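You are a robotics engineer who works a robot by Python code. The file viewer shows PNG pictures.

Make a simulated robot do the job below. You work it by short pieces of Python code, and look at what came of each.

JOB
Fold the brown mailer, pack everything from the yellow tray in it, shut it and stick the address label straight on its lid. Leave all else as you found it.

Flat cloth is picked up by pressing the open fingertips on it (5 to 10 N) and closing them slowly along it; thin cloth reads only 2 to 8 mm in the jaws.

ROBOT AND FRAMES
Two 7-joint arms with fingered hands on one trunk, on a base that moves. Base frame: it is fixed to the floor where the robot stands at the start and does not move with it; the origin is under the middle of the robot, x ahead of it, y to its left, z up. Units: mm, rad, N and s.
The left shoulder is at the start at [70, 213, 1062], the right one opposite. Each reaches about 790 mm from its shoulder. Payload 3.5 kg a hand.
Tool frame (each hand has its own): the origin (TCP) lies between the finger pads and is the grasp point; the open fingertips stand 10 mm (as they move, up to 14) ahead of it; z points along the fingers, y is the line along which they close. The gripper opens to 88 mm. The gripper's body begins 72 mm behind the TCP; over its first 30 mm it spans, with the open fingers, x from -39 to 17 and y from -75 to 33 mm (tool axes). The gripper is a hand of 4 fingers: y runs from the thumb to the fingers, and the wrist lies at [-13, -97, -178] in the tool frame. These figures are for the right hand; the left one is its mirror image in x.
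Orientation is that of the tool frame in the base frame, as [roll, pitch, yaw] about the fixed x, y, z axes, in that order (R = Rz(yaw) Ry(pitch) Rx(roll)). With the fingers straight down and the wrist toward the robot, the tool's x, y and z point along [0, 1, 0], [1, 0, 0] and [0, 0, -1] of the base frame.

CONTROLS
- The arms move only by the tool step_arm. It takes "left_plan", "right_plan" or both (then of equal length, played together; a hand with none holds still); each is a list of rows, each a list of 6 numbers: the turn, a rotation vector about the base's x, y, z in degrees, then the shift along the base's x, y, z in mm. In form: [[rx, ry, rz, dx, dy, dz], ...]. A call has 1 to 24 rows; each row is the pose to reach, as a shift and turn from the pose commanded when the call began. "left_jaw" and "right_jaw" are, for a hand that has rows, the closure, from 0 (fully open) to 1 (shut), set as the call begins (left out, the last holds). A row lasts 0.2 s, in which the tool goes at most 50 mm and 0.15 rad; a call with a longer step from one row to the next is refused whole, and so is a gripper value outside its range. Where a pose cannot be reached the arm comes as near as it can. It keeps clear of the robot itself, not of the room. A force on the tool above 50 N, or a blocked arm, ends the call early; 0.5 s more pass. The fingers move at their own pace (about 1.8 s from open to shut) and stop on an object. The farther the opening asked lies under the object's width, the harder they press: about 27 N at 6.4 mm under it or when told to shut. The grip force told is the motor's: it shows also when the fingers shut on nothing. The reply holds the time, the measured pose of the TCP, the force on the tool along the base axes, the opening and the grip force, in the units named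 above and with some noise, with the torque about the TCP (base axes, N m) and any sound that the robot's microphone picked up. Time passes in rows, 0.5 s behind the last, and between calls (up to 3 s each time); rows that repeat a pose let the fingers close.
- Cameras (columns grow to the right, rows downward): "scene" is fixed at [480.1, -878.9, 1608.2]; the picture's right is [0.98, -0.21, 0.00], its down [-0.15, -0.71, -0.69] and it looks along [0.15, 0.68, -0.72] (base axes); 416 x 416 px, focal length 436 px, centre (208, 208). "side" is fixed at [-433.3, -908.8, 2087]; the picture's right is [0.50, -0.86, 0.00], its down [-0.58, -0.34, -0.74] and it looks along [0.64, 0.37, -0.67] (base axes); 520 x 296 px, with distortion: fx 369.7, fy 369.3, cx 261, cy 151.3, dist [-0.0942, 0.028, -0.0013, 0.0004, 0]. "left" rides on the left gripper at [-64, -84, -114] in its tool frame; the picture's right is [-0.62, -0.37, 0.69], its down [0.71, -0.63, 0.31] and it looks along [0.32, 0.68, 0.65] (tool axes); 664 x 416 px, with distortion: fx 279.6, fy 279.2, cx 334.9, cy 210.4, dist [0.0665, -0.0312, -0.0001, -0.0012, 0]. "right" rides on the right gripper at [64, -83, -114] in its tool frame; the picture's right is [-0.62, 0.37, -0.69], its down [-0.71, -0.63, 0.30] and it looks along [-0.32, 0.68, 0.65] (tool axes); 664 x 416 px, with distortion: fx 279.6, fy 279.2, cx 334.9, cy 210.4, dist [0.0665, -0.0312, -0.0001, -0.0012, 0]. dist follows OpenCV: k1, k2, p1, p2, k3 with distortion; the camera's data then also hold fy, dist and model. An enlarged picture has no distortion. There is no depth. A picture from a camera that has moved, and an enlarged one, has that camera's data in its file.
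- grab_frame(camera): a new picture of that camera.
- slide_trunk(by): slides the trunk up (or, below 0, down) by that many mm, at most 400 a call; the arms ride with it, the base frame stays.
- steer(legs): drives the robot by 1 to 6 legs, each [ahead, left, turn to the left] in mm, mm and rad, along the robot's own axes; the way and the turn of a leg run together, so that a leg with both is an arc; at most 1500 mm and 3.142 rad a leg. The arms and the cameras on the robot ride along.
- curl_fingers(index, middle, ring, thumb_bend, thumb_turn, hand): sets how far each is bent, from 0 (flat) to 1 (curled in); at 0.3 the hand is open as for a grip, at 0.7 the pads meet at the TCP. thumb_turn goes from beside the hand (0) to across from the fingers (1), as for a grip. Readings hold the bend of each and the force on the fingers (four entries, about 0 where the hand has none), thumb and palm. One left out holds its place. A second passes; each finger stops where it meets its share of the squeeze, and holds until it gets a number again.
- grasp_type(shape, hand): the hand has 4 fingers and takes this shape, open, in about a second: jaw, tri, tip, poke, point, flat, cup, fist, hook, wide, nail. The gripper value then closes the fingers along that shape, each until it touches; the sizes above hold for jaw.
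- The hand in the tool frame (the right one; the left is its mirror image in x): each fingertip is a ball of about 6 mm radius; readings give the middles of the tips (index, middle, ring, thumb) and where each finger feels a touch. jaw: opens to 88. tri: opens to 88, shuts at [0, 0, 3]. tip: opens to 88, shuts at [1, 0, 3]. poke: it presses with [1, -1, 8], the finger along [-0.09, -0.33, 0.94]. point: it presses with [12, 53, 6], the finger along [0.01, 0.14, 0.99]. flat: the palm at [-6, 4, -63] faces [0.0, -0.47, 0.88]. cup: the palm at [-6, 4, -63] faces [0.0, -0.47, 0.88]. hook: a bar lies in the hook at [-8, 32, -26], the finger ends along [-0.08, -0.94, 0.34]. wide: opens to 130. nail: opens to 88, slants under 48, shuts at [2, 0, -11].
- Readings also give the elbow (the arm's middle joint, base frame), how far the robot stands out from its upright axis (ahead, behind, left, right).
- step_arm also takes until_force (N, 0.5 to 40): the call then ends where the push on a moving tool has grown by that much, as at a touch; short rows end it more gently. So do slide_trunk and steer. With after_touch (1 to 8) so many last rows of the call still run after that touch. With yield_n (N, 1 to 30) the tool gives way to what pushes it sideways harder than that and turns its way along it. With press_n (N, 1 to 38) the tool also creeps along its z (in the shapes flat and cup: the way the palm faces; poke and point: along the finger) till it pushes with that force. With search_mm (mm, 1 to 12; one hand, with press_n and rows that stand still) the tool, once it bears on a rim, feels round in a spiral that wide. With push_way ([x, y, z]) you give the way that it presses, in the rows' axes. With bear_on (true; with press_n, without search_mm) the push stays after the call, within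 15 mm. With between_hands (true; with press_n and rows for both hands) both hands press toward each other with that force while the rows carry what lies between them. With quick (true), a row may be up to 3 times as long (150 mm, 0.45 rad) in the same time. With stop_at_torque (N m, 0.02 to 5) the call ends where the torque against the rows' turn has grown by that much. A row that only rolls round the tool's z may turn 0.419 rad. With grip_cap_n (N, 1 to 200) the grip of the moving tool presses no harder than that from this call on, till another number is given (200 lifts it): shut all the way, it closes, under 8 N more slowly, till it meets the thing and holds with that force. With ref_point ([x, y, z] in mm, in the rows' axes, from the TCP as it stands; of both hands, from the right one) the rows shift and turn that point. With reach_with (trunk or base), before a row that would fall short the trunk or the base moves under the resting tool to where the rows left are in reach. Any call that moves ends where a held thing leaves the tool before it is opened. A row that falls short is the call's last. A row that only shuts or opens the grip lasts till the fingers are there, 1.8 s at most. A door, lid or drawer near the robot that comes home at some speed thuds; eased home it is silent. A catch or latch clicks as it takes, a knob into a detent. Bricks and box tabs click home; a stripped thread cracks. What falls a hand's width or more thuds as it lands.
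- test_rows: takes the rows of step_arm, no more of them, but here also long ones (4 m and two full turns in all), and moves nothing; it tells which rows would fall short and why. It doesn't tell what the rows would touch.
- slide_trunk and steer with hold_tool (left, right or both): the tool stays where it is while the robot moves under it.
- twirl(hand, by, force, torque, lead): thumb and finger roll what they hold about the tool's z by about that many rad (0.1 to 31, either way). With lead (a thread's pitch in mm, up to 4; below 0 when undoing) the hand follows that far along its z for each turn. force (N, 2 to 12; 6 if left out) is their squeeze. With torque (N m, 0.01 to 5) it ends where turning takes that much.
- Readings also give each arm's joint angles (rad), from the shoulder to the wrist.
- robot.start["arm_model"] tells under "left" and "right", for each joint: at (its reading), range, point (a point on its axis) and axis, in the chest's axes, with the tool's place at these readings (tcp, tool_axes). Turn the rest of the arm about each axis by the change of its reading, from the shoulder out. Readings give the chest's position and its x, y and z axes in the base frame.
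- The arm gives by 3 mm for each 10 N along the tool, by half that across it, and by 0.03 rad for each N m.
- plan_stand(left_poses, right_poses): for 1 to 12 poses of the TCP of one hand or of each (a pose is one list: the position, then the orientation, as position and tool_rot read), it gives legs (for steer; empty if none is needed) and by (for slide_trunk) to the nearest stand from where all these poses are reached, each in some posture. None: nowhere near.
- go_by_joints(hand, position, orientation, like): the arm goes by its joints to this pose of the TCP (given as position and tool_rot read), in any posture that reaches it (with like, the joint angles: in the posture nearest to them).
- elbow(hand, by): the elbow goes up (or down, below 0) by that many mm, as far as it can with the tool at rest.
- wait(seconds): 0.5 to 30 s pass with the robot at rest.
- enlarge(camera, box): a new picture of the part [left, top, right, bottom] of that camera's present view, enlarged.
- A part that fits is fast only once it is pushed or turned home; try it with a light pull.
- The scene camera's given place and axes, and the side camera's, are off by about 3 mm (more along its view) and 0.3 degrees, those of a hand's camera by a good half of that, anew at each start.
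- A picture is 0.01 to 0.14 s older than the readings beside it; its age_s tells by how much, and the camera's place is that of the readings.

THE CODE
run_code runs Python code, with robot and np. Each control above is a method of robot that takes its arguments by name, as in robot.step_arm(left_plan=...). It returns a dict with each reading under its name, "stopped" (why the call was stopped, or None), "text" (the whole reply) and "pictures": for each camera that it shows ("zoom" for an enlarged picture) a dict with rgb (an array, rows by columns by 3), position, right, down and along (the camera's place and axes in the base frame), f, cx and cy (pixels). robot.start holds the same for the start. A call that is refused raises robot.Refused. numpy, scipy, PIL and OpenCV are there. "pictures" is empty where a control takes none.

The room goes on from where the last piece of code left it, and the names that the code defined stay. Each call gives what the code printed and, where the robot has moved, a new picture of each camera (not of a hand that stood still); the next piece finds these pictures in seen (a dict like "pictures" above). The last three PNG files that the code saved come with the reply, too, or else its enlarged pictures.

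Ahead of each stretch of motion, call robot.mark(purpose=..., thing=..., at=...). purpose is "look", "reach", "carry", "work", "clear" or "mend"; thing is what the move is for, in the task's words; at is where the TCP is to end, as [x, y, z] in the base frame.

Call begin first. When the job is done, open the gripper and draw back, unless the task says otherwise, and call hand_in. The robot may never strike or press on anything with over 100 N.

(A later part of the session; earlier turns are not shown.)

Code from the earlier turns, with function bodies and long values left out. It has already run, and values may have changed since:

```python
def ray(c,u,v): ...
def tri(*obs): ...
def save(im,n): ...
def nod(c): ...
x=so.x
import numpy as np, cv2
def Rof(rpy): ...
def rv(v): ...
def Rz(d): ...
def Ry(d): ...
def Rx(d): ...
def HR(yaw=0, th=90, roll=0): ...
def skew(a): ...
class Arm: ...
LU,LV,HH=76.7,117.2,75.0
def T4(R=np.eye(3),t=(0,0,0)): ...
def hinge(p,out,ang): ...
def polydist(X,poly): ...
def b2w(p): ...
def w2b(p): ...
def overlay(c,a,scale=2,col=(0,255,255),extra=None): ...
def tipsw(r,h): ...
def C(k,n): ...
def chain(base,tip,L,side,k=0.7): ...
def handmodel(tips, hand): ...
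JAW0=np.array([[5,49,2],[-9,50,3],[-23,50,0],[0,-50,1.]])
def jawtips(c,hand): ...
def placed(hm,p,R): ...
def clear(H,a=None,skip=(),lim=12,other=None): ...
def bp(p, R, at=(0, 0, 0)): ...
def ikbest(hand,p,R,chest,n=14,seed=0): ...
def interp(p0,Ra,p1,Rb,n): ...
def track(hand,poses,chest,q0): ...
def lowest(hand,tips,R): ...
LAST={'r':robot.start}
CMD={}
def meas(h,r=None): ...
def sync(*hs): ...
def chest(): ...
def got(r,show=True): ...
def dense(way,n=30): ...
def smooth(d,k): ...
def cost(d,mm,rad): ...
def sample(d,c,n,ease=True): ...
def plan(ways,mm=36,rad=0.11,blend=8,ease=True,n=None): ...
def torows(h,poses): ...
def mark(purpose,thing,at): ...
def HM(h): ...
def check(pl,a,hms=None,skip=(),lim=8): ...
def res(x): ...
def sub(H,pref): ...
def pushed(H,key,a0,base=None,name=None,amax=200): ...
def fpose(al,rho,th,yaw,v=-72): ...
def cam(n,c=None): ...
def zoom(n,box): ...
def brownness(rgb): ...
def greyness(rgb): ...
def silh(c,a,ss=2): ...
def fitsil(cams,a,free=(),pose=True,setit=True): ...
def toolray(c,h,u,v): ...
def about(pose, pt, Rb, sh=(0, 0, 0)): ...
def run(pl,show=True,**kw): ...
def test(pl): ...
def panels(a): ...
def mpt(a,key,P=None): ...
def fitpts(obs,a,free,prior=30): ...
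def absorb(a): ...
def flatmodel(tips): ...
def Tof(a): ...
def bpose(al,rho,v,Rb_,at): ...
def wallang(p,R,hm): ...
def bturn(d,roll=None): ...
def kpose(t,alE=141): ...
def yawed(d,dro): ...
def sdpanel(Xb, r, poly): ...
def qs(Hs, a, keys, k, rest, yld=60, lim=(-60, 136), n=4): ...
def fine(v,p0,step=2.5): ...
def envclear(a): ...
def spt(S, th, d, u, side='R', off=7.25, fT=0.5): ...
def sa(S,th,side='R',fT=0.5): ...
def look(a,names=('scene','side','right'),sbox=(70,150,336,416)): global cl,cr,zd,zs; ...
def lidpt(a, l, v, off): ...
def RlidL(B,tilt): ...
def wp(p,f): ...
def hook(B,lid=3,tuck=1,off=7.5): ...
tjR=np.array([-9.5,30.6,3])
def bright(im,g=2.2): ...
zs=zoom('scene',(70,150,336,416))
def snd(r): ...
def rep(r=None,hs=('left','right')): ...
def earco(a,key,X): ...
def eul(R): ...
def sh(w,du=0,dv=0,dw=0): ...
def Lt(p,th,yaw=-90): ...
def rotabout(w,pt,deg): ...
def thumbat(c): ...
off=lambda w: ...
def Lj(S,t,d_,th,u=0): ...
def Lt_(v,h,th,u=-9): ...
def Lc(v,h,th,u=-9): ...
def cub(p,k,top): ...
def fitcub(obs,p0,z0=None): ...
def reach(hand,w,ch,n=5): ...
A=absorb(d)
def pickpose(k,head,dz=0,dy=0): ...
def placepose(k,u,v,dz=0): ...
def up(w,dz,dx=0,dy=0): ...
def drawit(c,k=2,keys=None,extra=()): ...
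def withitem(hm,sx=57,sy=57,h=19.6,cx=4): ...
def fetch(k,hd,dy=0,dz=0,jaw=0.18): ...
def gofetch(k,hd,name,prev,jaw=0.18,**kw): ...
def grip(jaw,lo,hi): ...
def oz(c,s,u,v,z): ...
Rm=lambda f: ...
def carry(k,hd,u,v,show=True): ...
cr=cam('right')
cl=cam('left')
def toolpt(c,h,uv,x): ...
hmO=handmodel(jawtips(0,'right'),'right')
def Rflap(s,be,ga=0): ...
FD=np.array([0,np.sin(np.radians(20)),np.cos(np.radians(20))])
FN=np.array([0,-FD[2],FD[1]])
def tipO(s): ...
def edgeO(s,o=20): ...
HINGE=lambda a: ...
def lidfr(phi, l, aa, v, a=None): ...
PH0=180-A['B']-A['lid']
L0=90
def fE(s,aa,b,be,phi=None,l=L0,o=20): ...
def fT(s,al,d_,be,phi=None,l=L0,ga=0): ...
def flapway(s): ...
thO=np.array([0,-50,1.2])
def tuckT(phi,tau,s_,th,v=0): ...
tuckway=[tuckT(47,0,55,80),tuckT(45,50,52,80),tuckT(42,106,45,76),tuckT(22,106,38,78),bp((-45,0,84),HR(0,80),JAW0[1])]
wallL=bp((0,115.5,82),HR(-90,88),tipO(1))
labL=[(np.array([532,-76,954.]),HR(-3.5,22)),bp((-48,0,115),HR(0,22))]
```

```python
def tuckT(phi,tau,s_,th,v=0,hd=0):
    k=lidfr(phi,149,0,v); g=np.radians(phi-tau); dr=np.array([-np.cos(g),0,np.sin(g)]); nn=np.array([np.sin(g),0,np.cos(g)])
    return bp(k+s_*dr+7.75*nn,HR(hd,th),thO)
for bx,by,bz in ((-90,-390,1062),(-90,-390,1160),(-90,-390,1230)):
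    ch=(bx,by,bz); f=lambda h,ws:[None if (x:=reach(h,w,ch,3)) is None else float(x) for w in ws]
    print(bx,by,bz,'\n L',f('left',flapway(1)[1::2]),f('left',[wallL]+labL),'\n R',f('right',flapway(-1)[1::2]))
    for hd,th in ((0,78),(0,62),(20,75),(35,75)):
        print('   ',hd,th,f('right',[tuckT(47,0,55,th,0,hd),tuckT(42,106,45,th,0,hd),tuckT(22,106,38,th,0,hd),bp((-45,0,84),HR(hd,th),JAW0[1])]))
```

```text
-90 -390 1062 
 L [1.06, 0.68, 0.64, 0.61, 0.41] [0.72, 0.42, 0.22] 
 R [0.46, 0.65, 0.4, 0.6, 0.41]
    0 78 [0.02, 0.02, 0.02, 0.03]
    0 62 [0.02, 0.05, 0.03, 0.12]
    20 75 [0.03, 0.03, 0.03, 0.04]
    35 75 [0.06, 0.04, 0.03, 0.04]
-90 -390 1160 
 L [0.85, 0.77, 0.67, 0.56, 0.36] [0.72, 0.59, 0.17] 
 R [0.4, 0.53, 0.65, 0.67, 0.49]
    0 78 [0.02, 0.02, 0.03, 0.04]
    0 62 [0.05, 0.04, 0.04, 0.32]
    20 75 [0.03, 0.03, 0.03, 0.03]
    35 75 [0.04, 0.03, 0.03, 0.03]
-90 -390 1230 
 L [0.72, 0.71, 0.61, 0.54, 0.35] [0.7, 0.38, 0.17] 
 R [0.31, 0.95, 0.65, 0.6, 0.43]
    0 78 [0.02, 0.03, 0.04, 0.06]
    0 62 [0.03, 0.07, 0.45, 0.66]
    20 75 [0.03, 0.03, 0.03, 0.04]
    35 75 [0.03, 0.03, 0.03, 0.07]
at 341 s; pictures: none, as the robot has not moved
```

```python
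thbR=np.array([-0.5,-30.6,3.1]); hmR45=handmodel(jawtips(0.45,'right'),'right')
def tuckT(phi,tau,s_,th,v=0,hd=0):
    k=lidfr(phi,149,0,v); g=np.radians(phi-tau); dr=np.array([-np.cos(g),0,np.sin(g)]); nn=np.array([np.sin(g),0,np.cos(g)])
    return bp(k+s_*dr+7.75*nn,HR(hd,th),thbR)
def AA(phi,tau,al=90): return dict(A,lid=180-A['B']-phi,tuck=tau,dL=al,dR=al)
TW=[(47,0,52,48),(46,30,50,48),(45,60,47,50),(44,90,44,54),(42,107,42,60),(32,107,41,50),(21,107,40,39)]
for t in TW:
    w=tuckT(*t); print(t,w2b(w[0]).round(0),'thumb',w2b(w[0]+w[1]@thbR).round(0),clear(placed(hmR45,*w),AA(t[0],t[1]),(),14))
for bx,by,bz in ((-90,-390,1062),(-90,-390,1130),(-90,-390,1200),(-130,-390,1130)):
    ch=(bx,by,bz); f=lambda h,ws:[None if (x:=reach(h,w,ch,4)) is None else float(x) for w in ws]
    print(bx,by,bz,f('right',[tuckT(*t) for t in TW]+[bp((-50,0,83),HR(0,55),tjR)]))
```

```text
(47, 0, 52, 48) [-30.   1. 249.] thumb [-51.  -0. 226.] {'tuck': ('thumb2', -5.8)}
(46, 30, 50, 48) [-48.   1. 225.] thumb [-69.   0. 202.] {'tuck': ('thumb3', 0.6)}
(45, 60, 47, 50) [-51.   1. 196.] thumb [-72.  -0. 174.] {'tuck': ('thumb3', 1.1)}
(44, 90, 44, 54) [-40.   1. 171.] thumb [-63.   0. 151.] {'lid': ('index3', 8.2), 'tuck': ('thumb3', 1.2)}
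(42, 107, 42, 60) [-30.   1. 157.] thumb [-55.   0. 139.] {'lid': ('index3', 7.9), 'tuck': ('thumb3', 1.1)}
(32, 107, 41, 50) [-42.   1. 137.] thumb [-64.  -0. 115.] {'lid': ('index3', 8.8), 'tuck': ('thumb3', 1.1)}
(21, 107, 40, 39) [-52.   1. 113.] thumb [-69.   0.  88.] {'F': ('thumb3', 10.4), 'lid': ('index3', 9.8), 'tuck': ('thumb3', 1.1)}
-90 -390 1062 [0.04, 0.04, 0.05, 0.04, 0.03, 0.06, 0.46, 0.31]
-90 -390 1130 [0.06, 0.1, 0.13, 0.06, 0.06, 0.53, 0.5, 0.53]
-90 -390 1200 [0.55, 0.54, 0.55, 0.41, 0.24, 0.61, 0.45, 0.6]
-130 -390 1130 [0.23, 0.16, 0.21, 0.24, 0.18, 0.63, 0.61, 0.63]
at 341 s; pictures: none, as the robot has not moved
```

```python
mark('clear','orange RUST GUARD sachet',CMD['left'][0]+[0,0,140])
r=run({'left':[up(CMD['left'],-1.5)]*3},left_jaw=0.42,grip_cap_n=200)
if r['ok'] and r['left_gripper_width']>44:
    r=got(robot.slide_trunk(by=140)); sync()
    if r['stopped'] is None and r['left_position'][2]>1000:
        mark('reach','dust flaps of the mailer',CMD['left'][0]+[-130,-85,0])
        r=got(robot.steer(legs=[[-130,-85,0]])); sync(); print(r['robot x, y, heading'],r['chest position'])
look(A,('scene','side','right'))
```

```text
t 342.1 stopped: None | []
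  left box [-38.1  40.8  12.2] rpy [179.7  -0.2   3.1] F [ 0.5 -0.2  2.3] w 50.2 ff [0.1, 1.4, 0.0, 0.1, 0.7, 0.0] q [2.15, 0.26, 0.93, 1.69, 0.3, -0.46, -1.36]
  right box [-107.6 -192.6  194.2] rpy [145.2  -0.5 125.5] F [ 0.1 -0.2 -1.1] w 0.0 ff [0.0, 0.1, 0.0, 0.0, 0.0, 0.0] q [2.75, 1.78, 1.23, 2.29, 1.03, -0.29, -1.29]
t 344.4 stopped: None | []
  left box [-37.5  41.  150.1] rpy [179.7  -0.2   3.1] F [-0.3 -0.4 -0.1] w 53.5 ff [0.1, 0.0, 0.1, 0.1, 0.0, 0.1] q [2.14, 0.27, 0.94, 1.7, 0.31, -0.46, -1.36]
  right box [-106.3 -192.   333.7] rpy [145.2  -0.5 125.5] F [-0.3  0.   0.2] w 0.0 ff [0.1, 0.0, 0.0, 0.0, 0.0, 0.0] q [2.75, 1.78, 1.22, 2.29, 1.03, -0.29, -1.29]
t 346.4 stopped: None | []
  left box [-174.   -36.5  149.6] rpy [179.8  -0.1   2.6] F [-0.  -0.2  0.3] w 53.5 ff [0.0, 0.1, 0.0, 0.0, 0.0, 0.0] q [2.14, 0.27, 0.94, 1.69, 0.31, -0.47, -1.37]
  right box [-244.2 -270.4  335.3] rpy [145.2  -0.4 125.5] F [-0.6  0.1 -0.7] w 0.0 ff [0.0, 0.1, 0.0, 0.1, 0.0, 0.0] q [2.76, 1.77, 1.22, 2.29, 1.03, -0.29, -1.29]
[-96.6, -405.0, 0.002] [-95.7, -407.3, 1197.8]
at 346 s; pictures: scene, right, left, side, a.png, b.png, c.png
```

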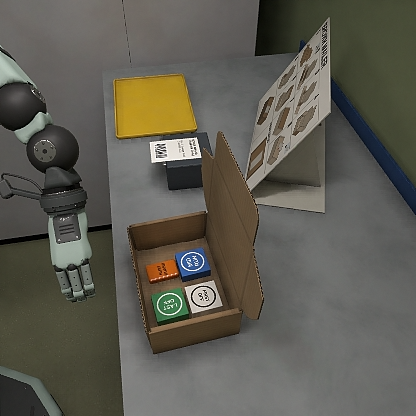

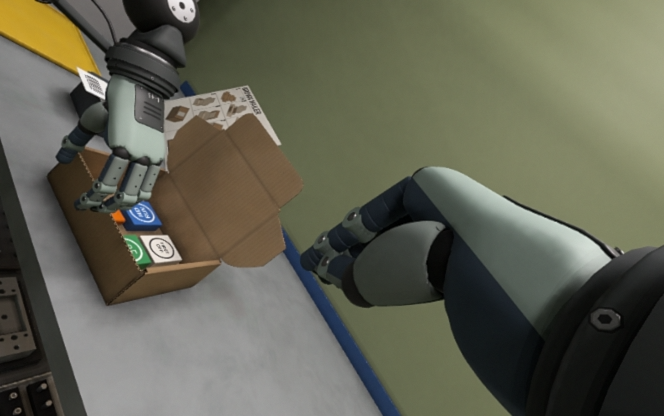

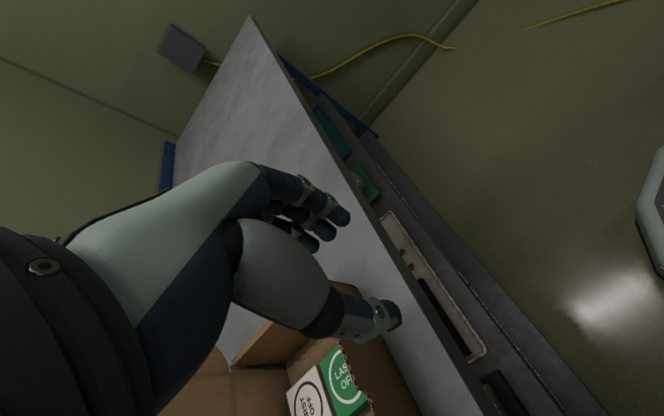

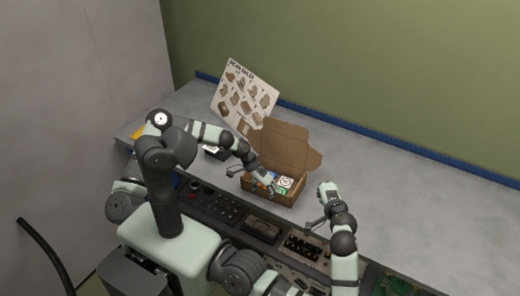

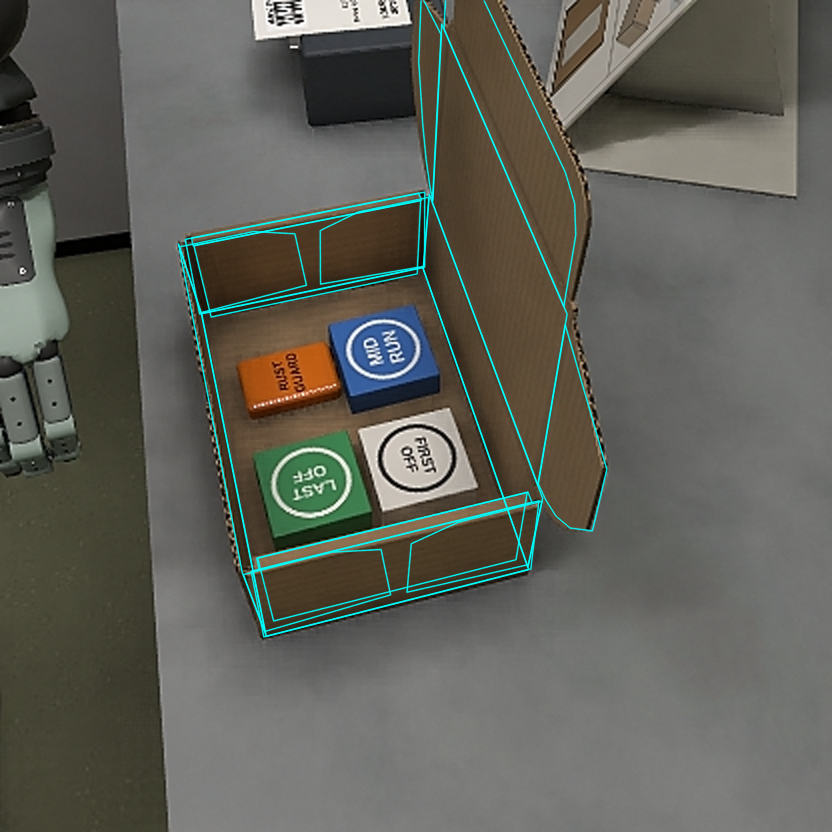

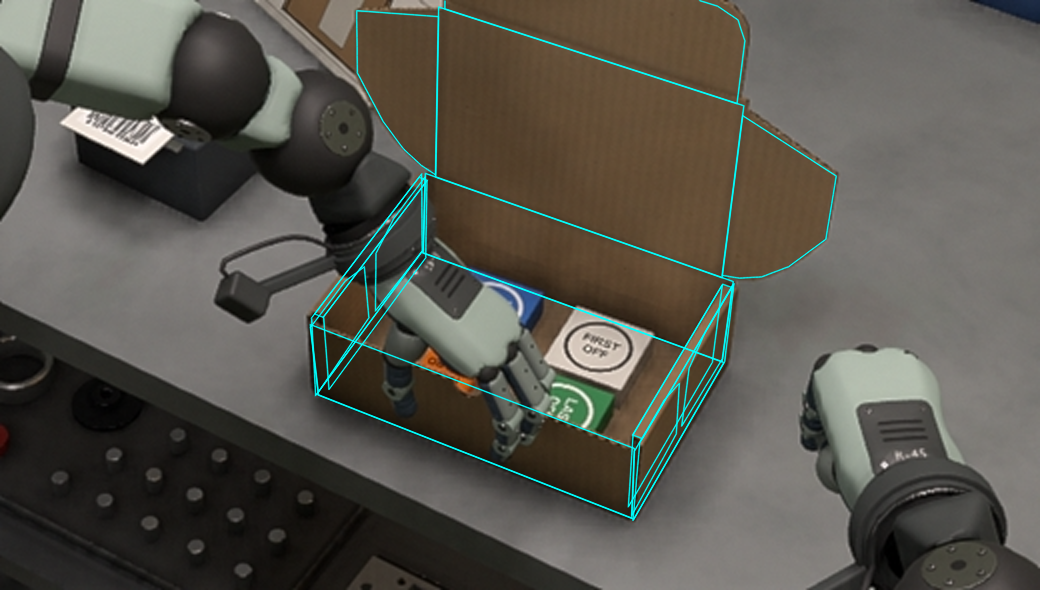

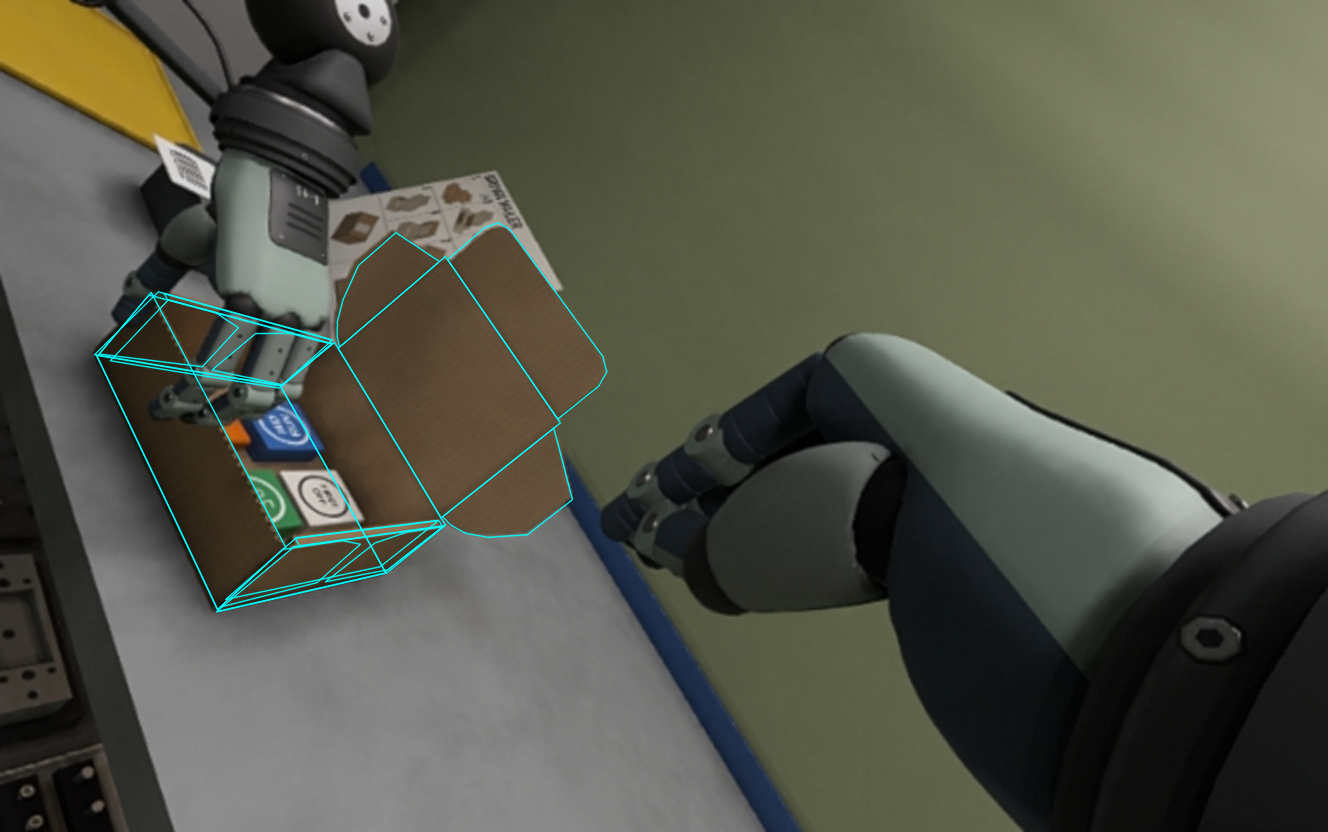

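```python
hmOL=handmodel(jawtips(0,'left'),'left'); hmOR=handmodel(jawtips(0,'right'),'right'); HO={'left':hmOL,'right':hmOR}
SG={'left':1,'right':-1}
def both(f): return {h:f(s) for h,s in SG.items()}
def appr(s):
    w=fE(s,-14,92,78); v0=CMD['left' if s==1 else 'right']
    mid=interp(*v0,*w,10)[6]; mid=(b2w((-45,s*205,170)),mid[1])
    return [mid,fE(s,12,102,76),w,fE(s,-16,68,80)]
pl=plan(both(appr),mm=34,rad=0.11,blend=10)
check(pl,A,hms=HO,lim=12); print(test(pl))
for s,h in ((1,'left'),(-1,'right')):
    for (phi,al),w in zip([(PH0,0),(PH0,0),(76,3),(88,24),(PH0,40),(PH0,57),(PH0,80),(PH0,102),(70,102),(47,102)],flapway(s)):
        o=flapway(-s)[[tuple(x[0].round(1)) for x in flapway(s)].index(tuple(w[0].round(1)))]
        if s==1: print(phi,al,w2b(w[0]).round(0),clear(placed(HO[h],*w),AA(phi,0,al),(),14,placed(HO['right'],*o)))
```

```text
left 22 rows; ik err 0.0 margin 0.73 q end [ 1.3  0.8  1.5  1.1 -0.3 -0.3 -0.1]
   21 {'dL': ('middle2', 11.1)}
right 22 rows; ik err 0.0 margin 0.25 q end [ 1.3  0.6  1.3  0.8 -0.5 -0.5  0.2]
test: every row is in reach
True
91.8 0 [ 64. 178. 172.] {}
91.8 0 [ 68. 155. 172.] {}
76 3 [ 28. 154. 173.] {'dL': ('middle2', 7.7)}
88 24 [ 31. 135. 174.] {'dL': ('middle2', 3.1)}
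91.8 40 [ 28. 121. 174.] {'dL': ('middle2', 1.5)}
91.8 57 [ 20. 105. 174.] {'dL': ('middle2', 1.3)}
91.8 80 [  9.  83. 174.] {'dL': ('index3', -0.9)}
91.8 102 [  7.  66. 174.] {'dL': ('middle3', -0.7), 'other': ('thumb3', 'thumb3', 37.0)}
70 102 [-24.  66. 152.] {'dL': ('index3', -1.6), 'other': ('thumb3', 'thumb3', 37.0)}
47 102 [-45.  66. 117.] {'F': ('ring1', 9.0), 'eFL': ('ring1', 11.6), 'dL': ('index3', -2.6), 'SL': ('ring1', 7.5), 'TL': ('ring1', 7.7), 'IL': ('ring1', 11.2), 'other': ('thumb3', 'thumb3', 37.0)}
at 346 s; pictures: scene, side
```

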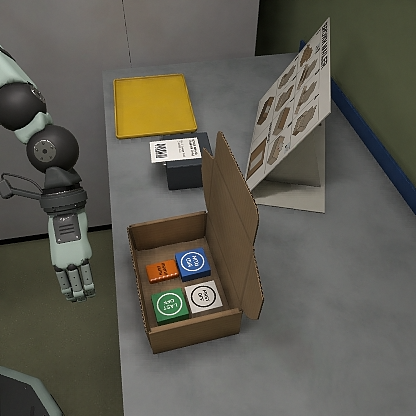

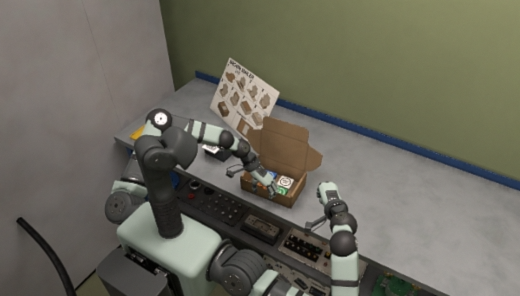

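```python
mark('reach','both dust flaps of the mailer',pl['right'][-1][0])
r=run(pl,left_jaw=0.0,right_jaw=0.0)
print(w2b(tipsw(r,'left')).round(1),w2b(tipsw(r,'right')).round(1),[np.array(r[h+'_position'])-CMD[h][0] for h in SG])
look(A,('scene','left','right'),(110,100,310,340))
```

```text
t 352.0 stopped: None | []
  left box [ 66.9 155.4 169.7] rpy [-113.4   89.8  170.1] F [-0.6  0.3 -0.3] w 81.5 ff [0.0, 0.0, 0.0, 0.1, 0.1, 0.1] q [1.26, 0.76, 1.48, 1.17, -0.34, -0.29, -0.09]
  right box [  65.2 -153.8  171.9] rpy [-52.3 -89.8 -45. ] F [ 0.4 -0.1 -1. ] w 87.0 ff [0.1, 0.0, 0.0, 0.0, 0.0, 0.0] q [1.37, 0.59, 1.16, 0.84, -0.62, -0.45, 0.24]
[[115.6 162.8 174.7]
 [116.5 162.2 160.4]
 [116.4 164.7 146.5]
 [ 18.2 145.5 169.8]] [[ 113.1 -159.1  176. ]
 [ 115.  -158.8  162. ]
 [ 114.7 -162.4  148.9]
 [  16.4 -143.9  171.8]] [array([ 1.2,  0.5, -2.5]), array([-0.6,  1.1, -0.3])]
at 354 s; pictures: scene, right, left, side, a.png, b.png, c.png
```

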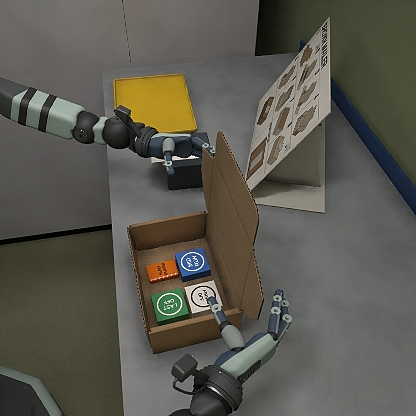

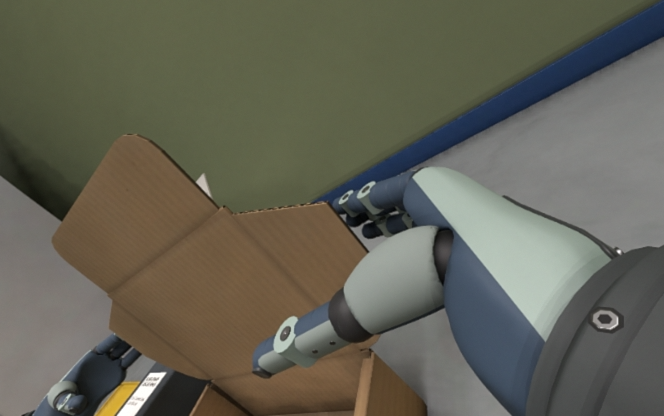

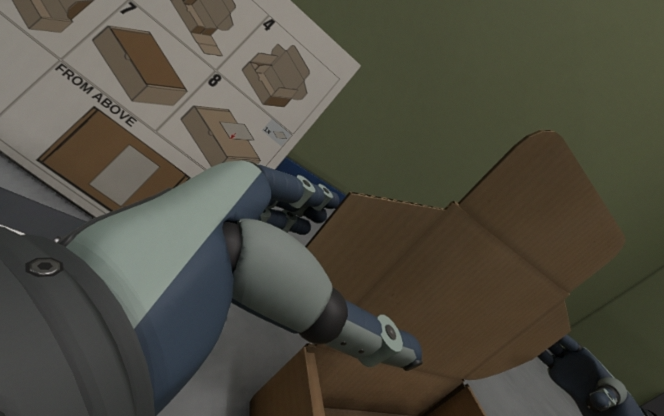

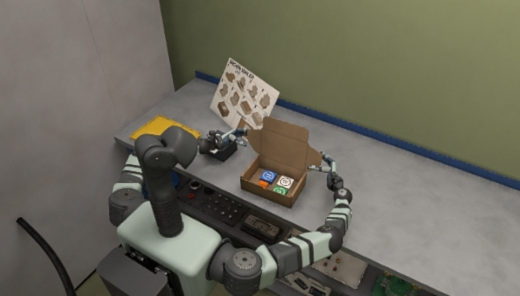

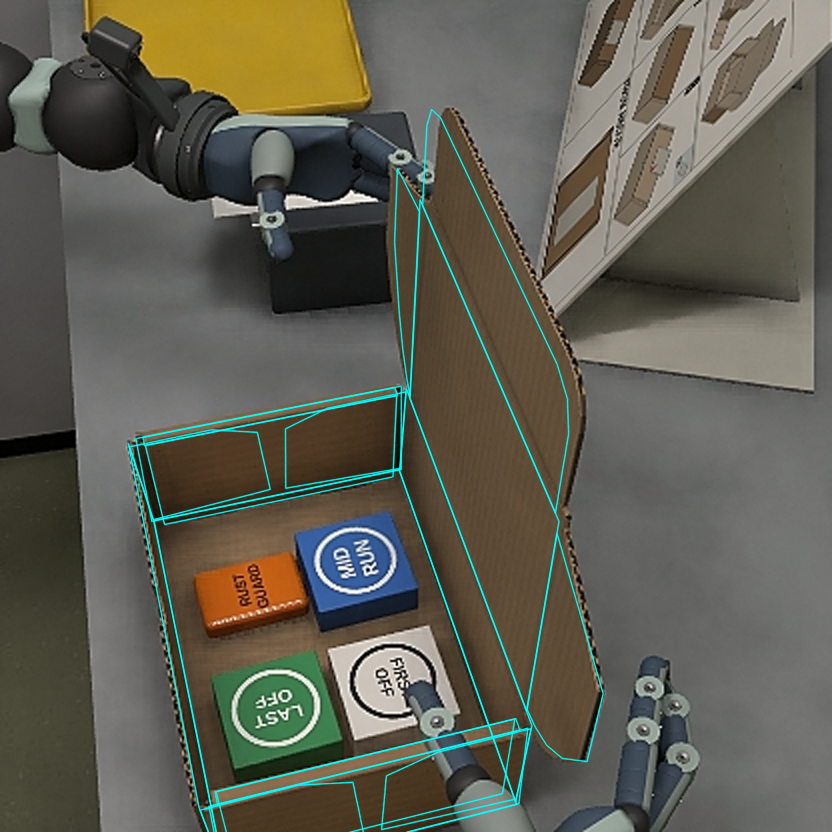

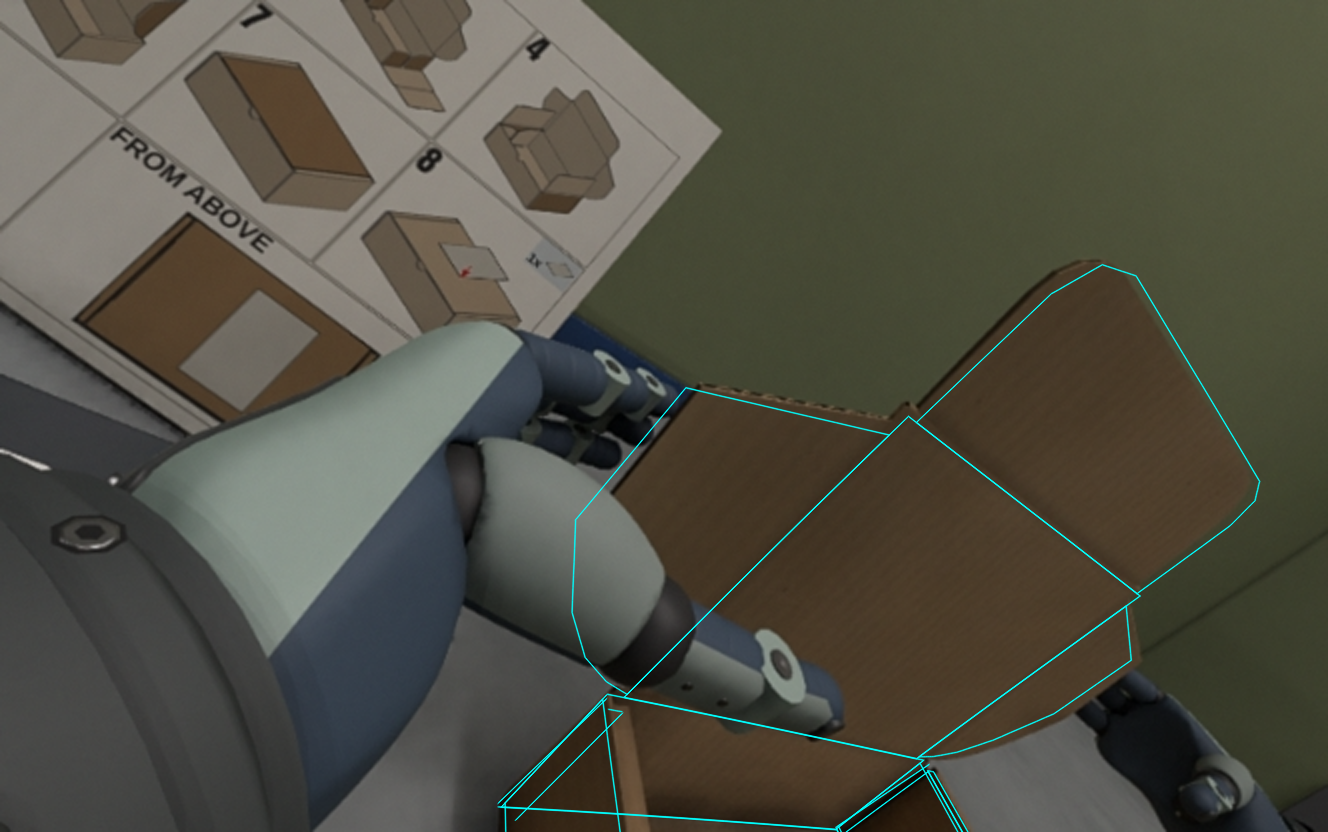

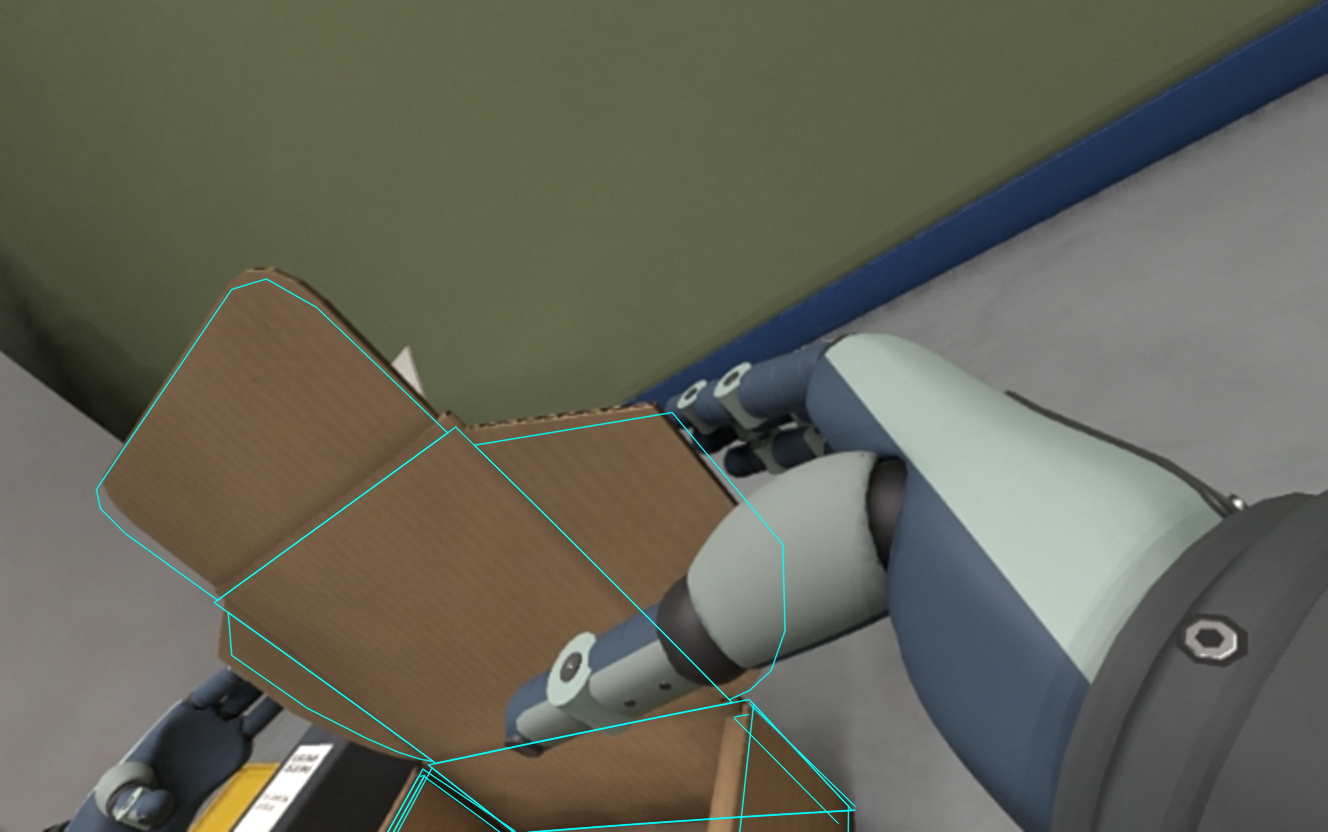

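```python
obs=[(cl,2,(698,387),('dL',5)),(cl,2,(908,406),('lid',2)),(cl,2,(1141,660),('dR',5)),(cr,2,(658,406),('dR',5)),(cr,2,(450,415),('lid',3)),(cr,2,(218,660),('dL',5)),(zs,2,(391,165),('dL',5)),(zs,2,(603,693),('dR',5)),(zs,2,(567,510),('lid',3)),(cl,2,(610,690),('SL',2)),(cr,2,(753,703),('SR',2)),(cr,2,(858,808),('SR',1)),(cl,2,(500,803),('SL',1))]
d=fitpts(obs,A,['lid','dL','dR','tu','tv','tw'])
P=panels(d); print(P['dL'][[4,5]].round(1),P['dR'][[4,5]].round(1),P['lid'].round(1))
for c,uv in ((('L'),((cl,698/2,387/2),(cr,218/2,660/2),(zs,391/2,165/2))),('R',((cl,1141/2,660/2),(cr,658/2,406/2),(zs,603/2,693/2)))):
    t=tri(*uv); print(c,t if not isinstance(t,np.ndarray) else w2b(t))
```

```text
{'lid': -0.4, 'dL': 0.4, 'dR': 4.2, 'tu': -1.3, 'tv': -0.3, 'tw': 3.1}
res mm [0.3, 0.9, 1.1, 1.4, 1.3, 0.8, 1.3, 2.0, 2.4, 2.7, 3.1, 2.8, 0.9]
[[ 82.7 172.8 140.7]
 [ 85.9 172.8 194.6]] [[  78.3 -173.2  141. ]
 [  81.5 -173.2  194.9]] [[  79.3 -107.9   76.8]
 [  79.3  107.3   76.8]
 [  88.2  107.3  225.5]
 [  88.2 -107.9  225.5]]
L (array([ 616.2, -230.4, 1075.5]), [0.2, 1.2, 1.1])
R (array([ 629.7, -576.6, 1076.6]), [0.5, 1.6, 1.7])
at 354 s; pictures: none, as the robot has not moved
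```

```python
A.update(lid=0,dL=0,dR=4)
def fw1(s): return [fE(s,21,68,80,l=93),fE(s,29,61,58,l=93),fE(s,40,51,44,l=93),fE(s,46,44,39,l=93)]
pl=plan(both(fw1),mm=10,rad=0.085,blend=8); print(len(pl['left']))
if test(pl):
    mark('work','both dust flaps of the mailer',pl['right'][-1][0])
    r=run(pl)
print(r.get('left_touch'),r.get('right_touch'))
A.update(dL=47,dR=47)
look(A,('scene','left','right'),(110,100,310,340))
```

```text
12
test: every row is in reach
t 358.7 stopped: None | []
  left box [ 26.4 117.4 177.8] rpy [160.3  89.7 124.7] F [-1.2  4.6  0.9] w 79.6 ff [4.0, 0.0, 0.0, 0.0, 0.0, 0.1] q [1.13, 0.63, 1.47, 1.7, -0.92, 0.92, -0.7]
  right box [  23.3 -112.1  178.1] rpy [-170.5  -89.7   32.3] F [-1.1 -2.8  1. ] w 85.8 ff [2.8, 0.0, 0.0, 0.1, 0.0, 0.0] q [1.44, 0.65, 1.09, 1.67, -0.75, 0.91, -0.26]
[[-6.6, 36.6, -20.5], None, None, None] [[7.1, 34.1, -25.6], None, None, None]
at 361 s; pictures: scene, right, left, side, a.png, b.png, c.png
```

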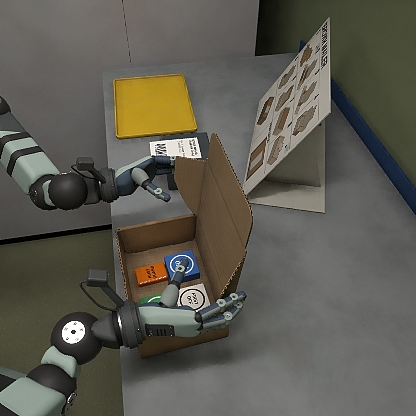

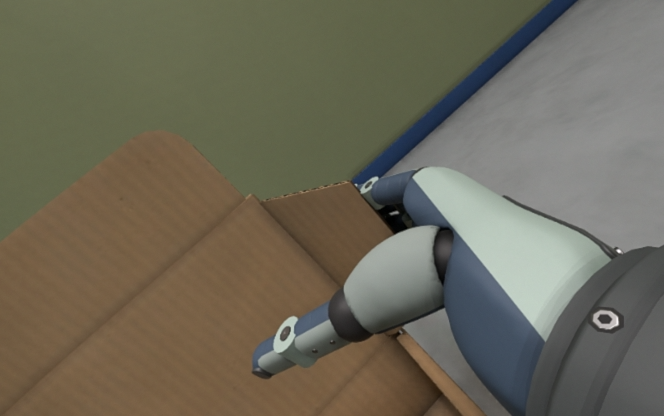

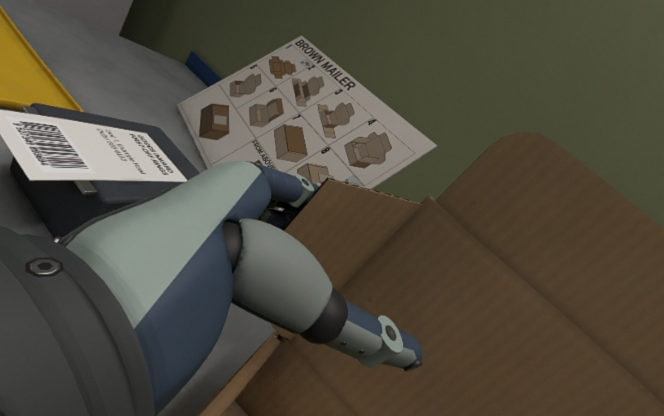

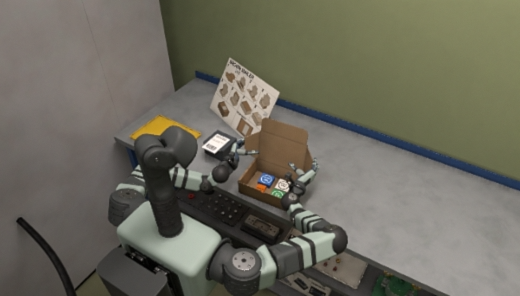

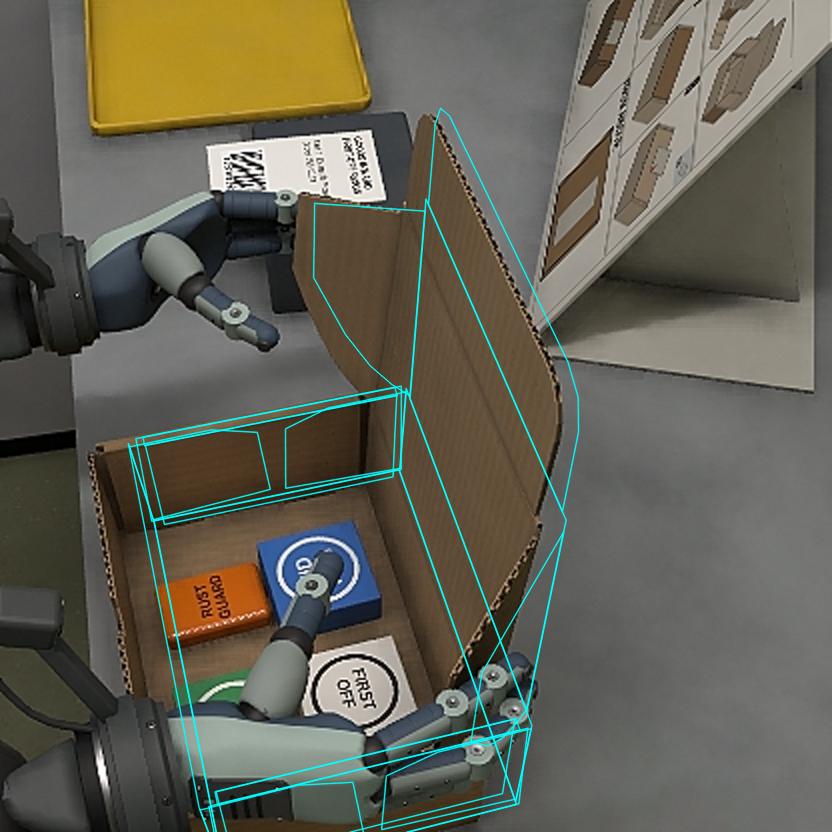

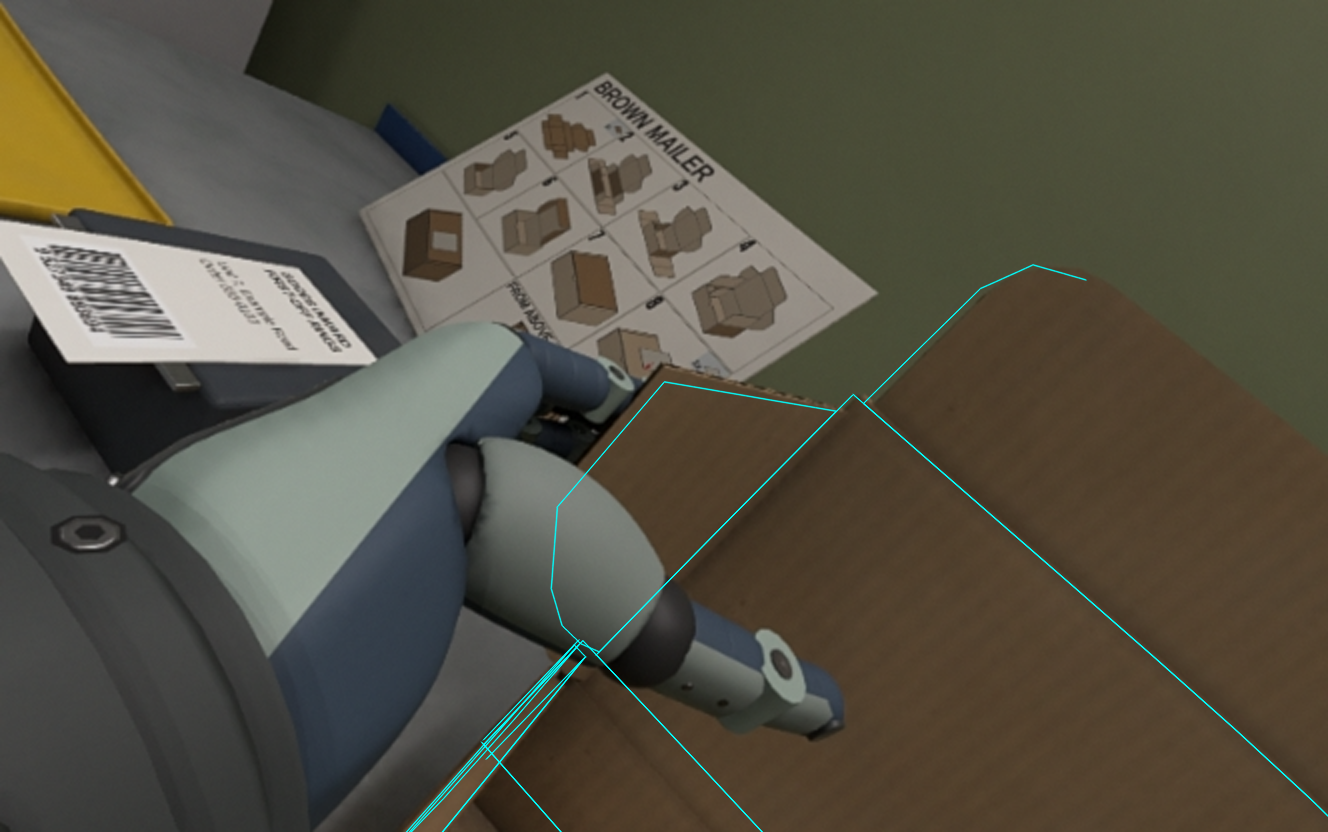

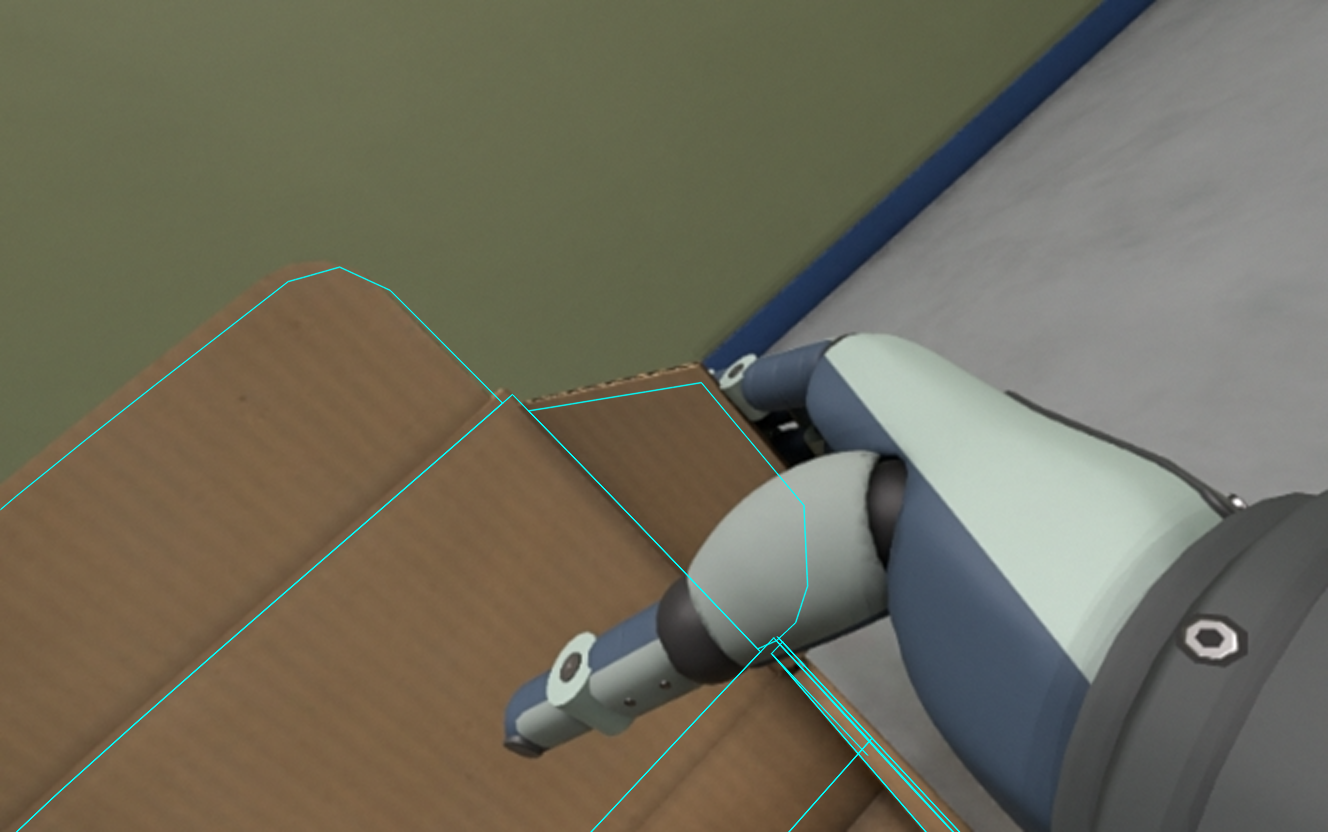

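```python
obs=[(zs,2,(92,455),('F',2)),(zs,2,(366,396),('SL',2)),(zs,2,(299,194),('dL',5)),(zs,2,(409,203),('lid',2)),(zs,2,(540,520),('lid',3)),(cl,2,(660,364),('dL',5)),(cl,2,(862,398),('lid',2)),(cl,2,(556,675),('SL',2)),(cr,2,(699,363),('dR',5)),(cr,2,(502,391),('lid',3)),(cr,2,(800,668),('SR',2))]
z2=zoom('scene',(100,200,300,380)); zd=zoom('side',(215,105,345,215))
d=fitpts(obs,dict(A,tw=2.5),['tu','tv','rz','lid','dL','dR'])
save(overlay(z2,d,2),'a.png'); save(overlay(zd,d,2),'b.png'); save(overlay(zs,d,2),'c.png')
print(LAST['r'].get('left_mean force'),LAST['r'].get('right_mean force'),LAST['r']['left_fingertips'],LAST['r']['right_fingertips'])
```

```text
{'tu': -21.4, 'tv': -2.1, 'rz': 0.4, 'lid': -4.8, 'dL': 41.1, 'dR': 47.1}
res mm [2.8, 2.5, 0.4, 1.0, 3.9, 0.5, 1.2, 2.1, 2.3, 3.9, 4.1]
None None [[-6.4, 48.5, 2.9], [9.1, 50.0, 2.3], [23.0, 50.4, -0.1], [0.1, -49.7, 0.9]] [[5.4, 45.5, 2.7], [-9.8, 49.9, 3.9], [-22.9, 50.3, 0.3], [-0.2, -49.8, 1.1]]
at 363 s; pictures: a.png, b.png, c.png
```

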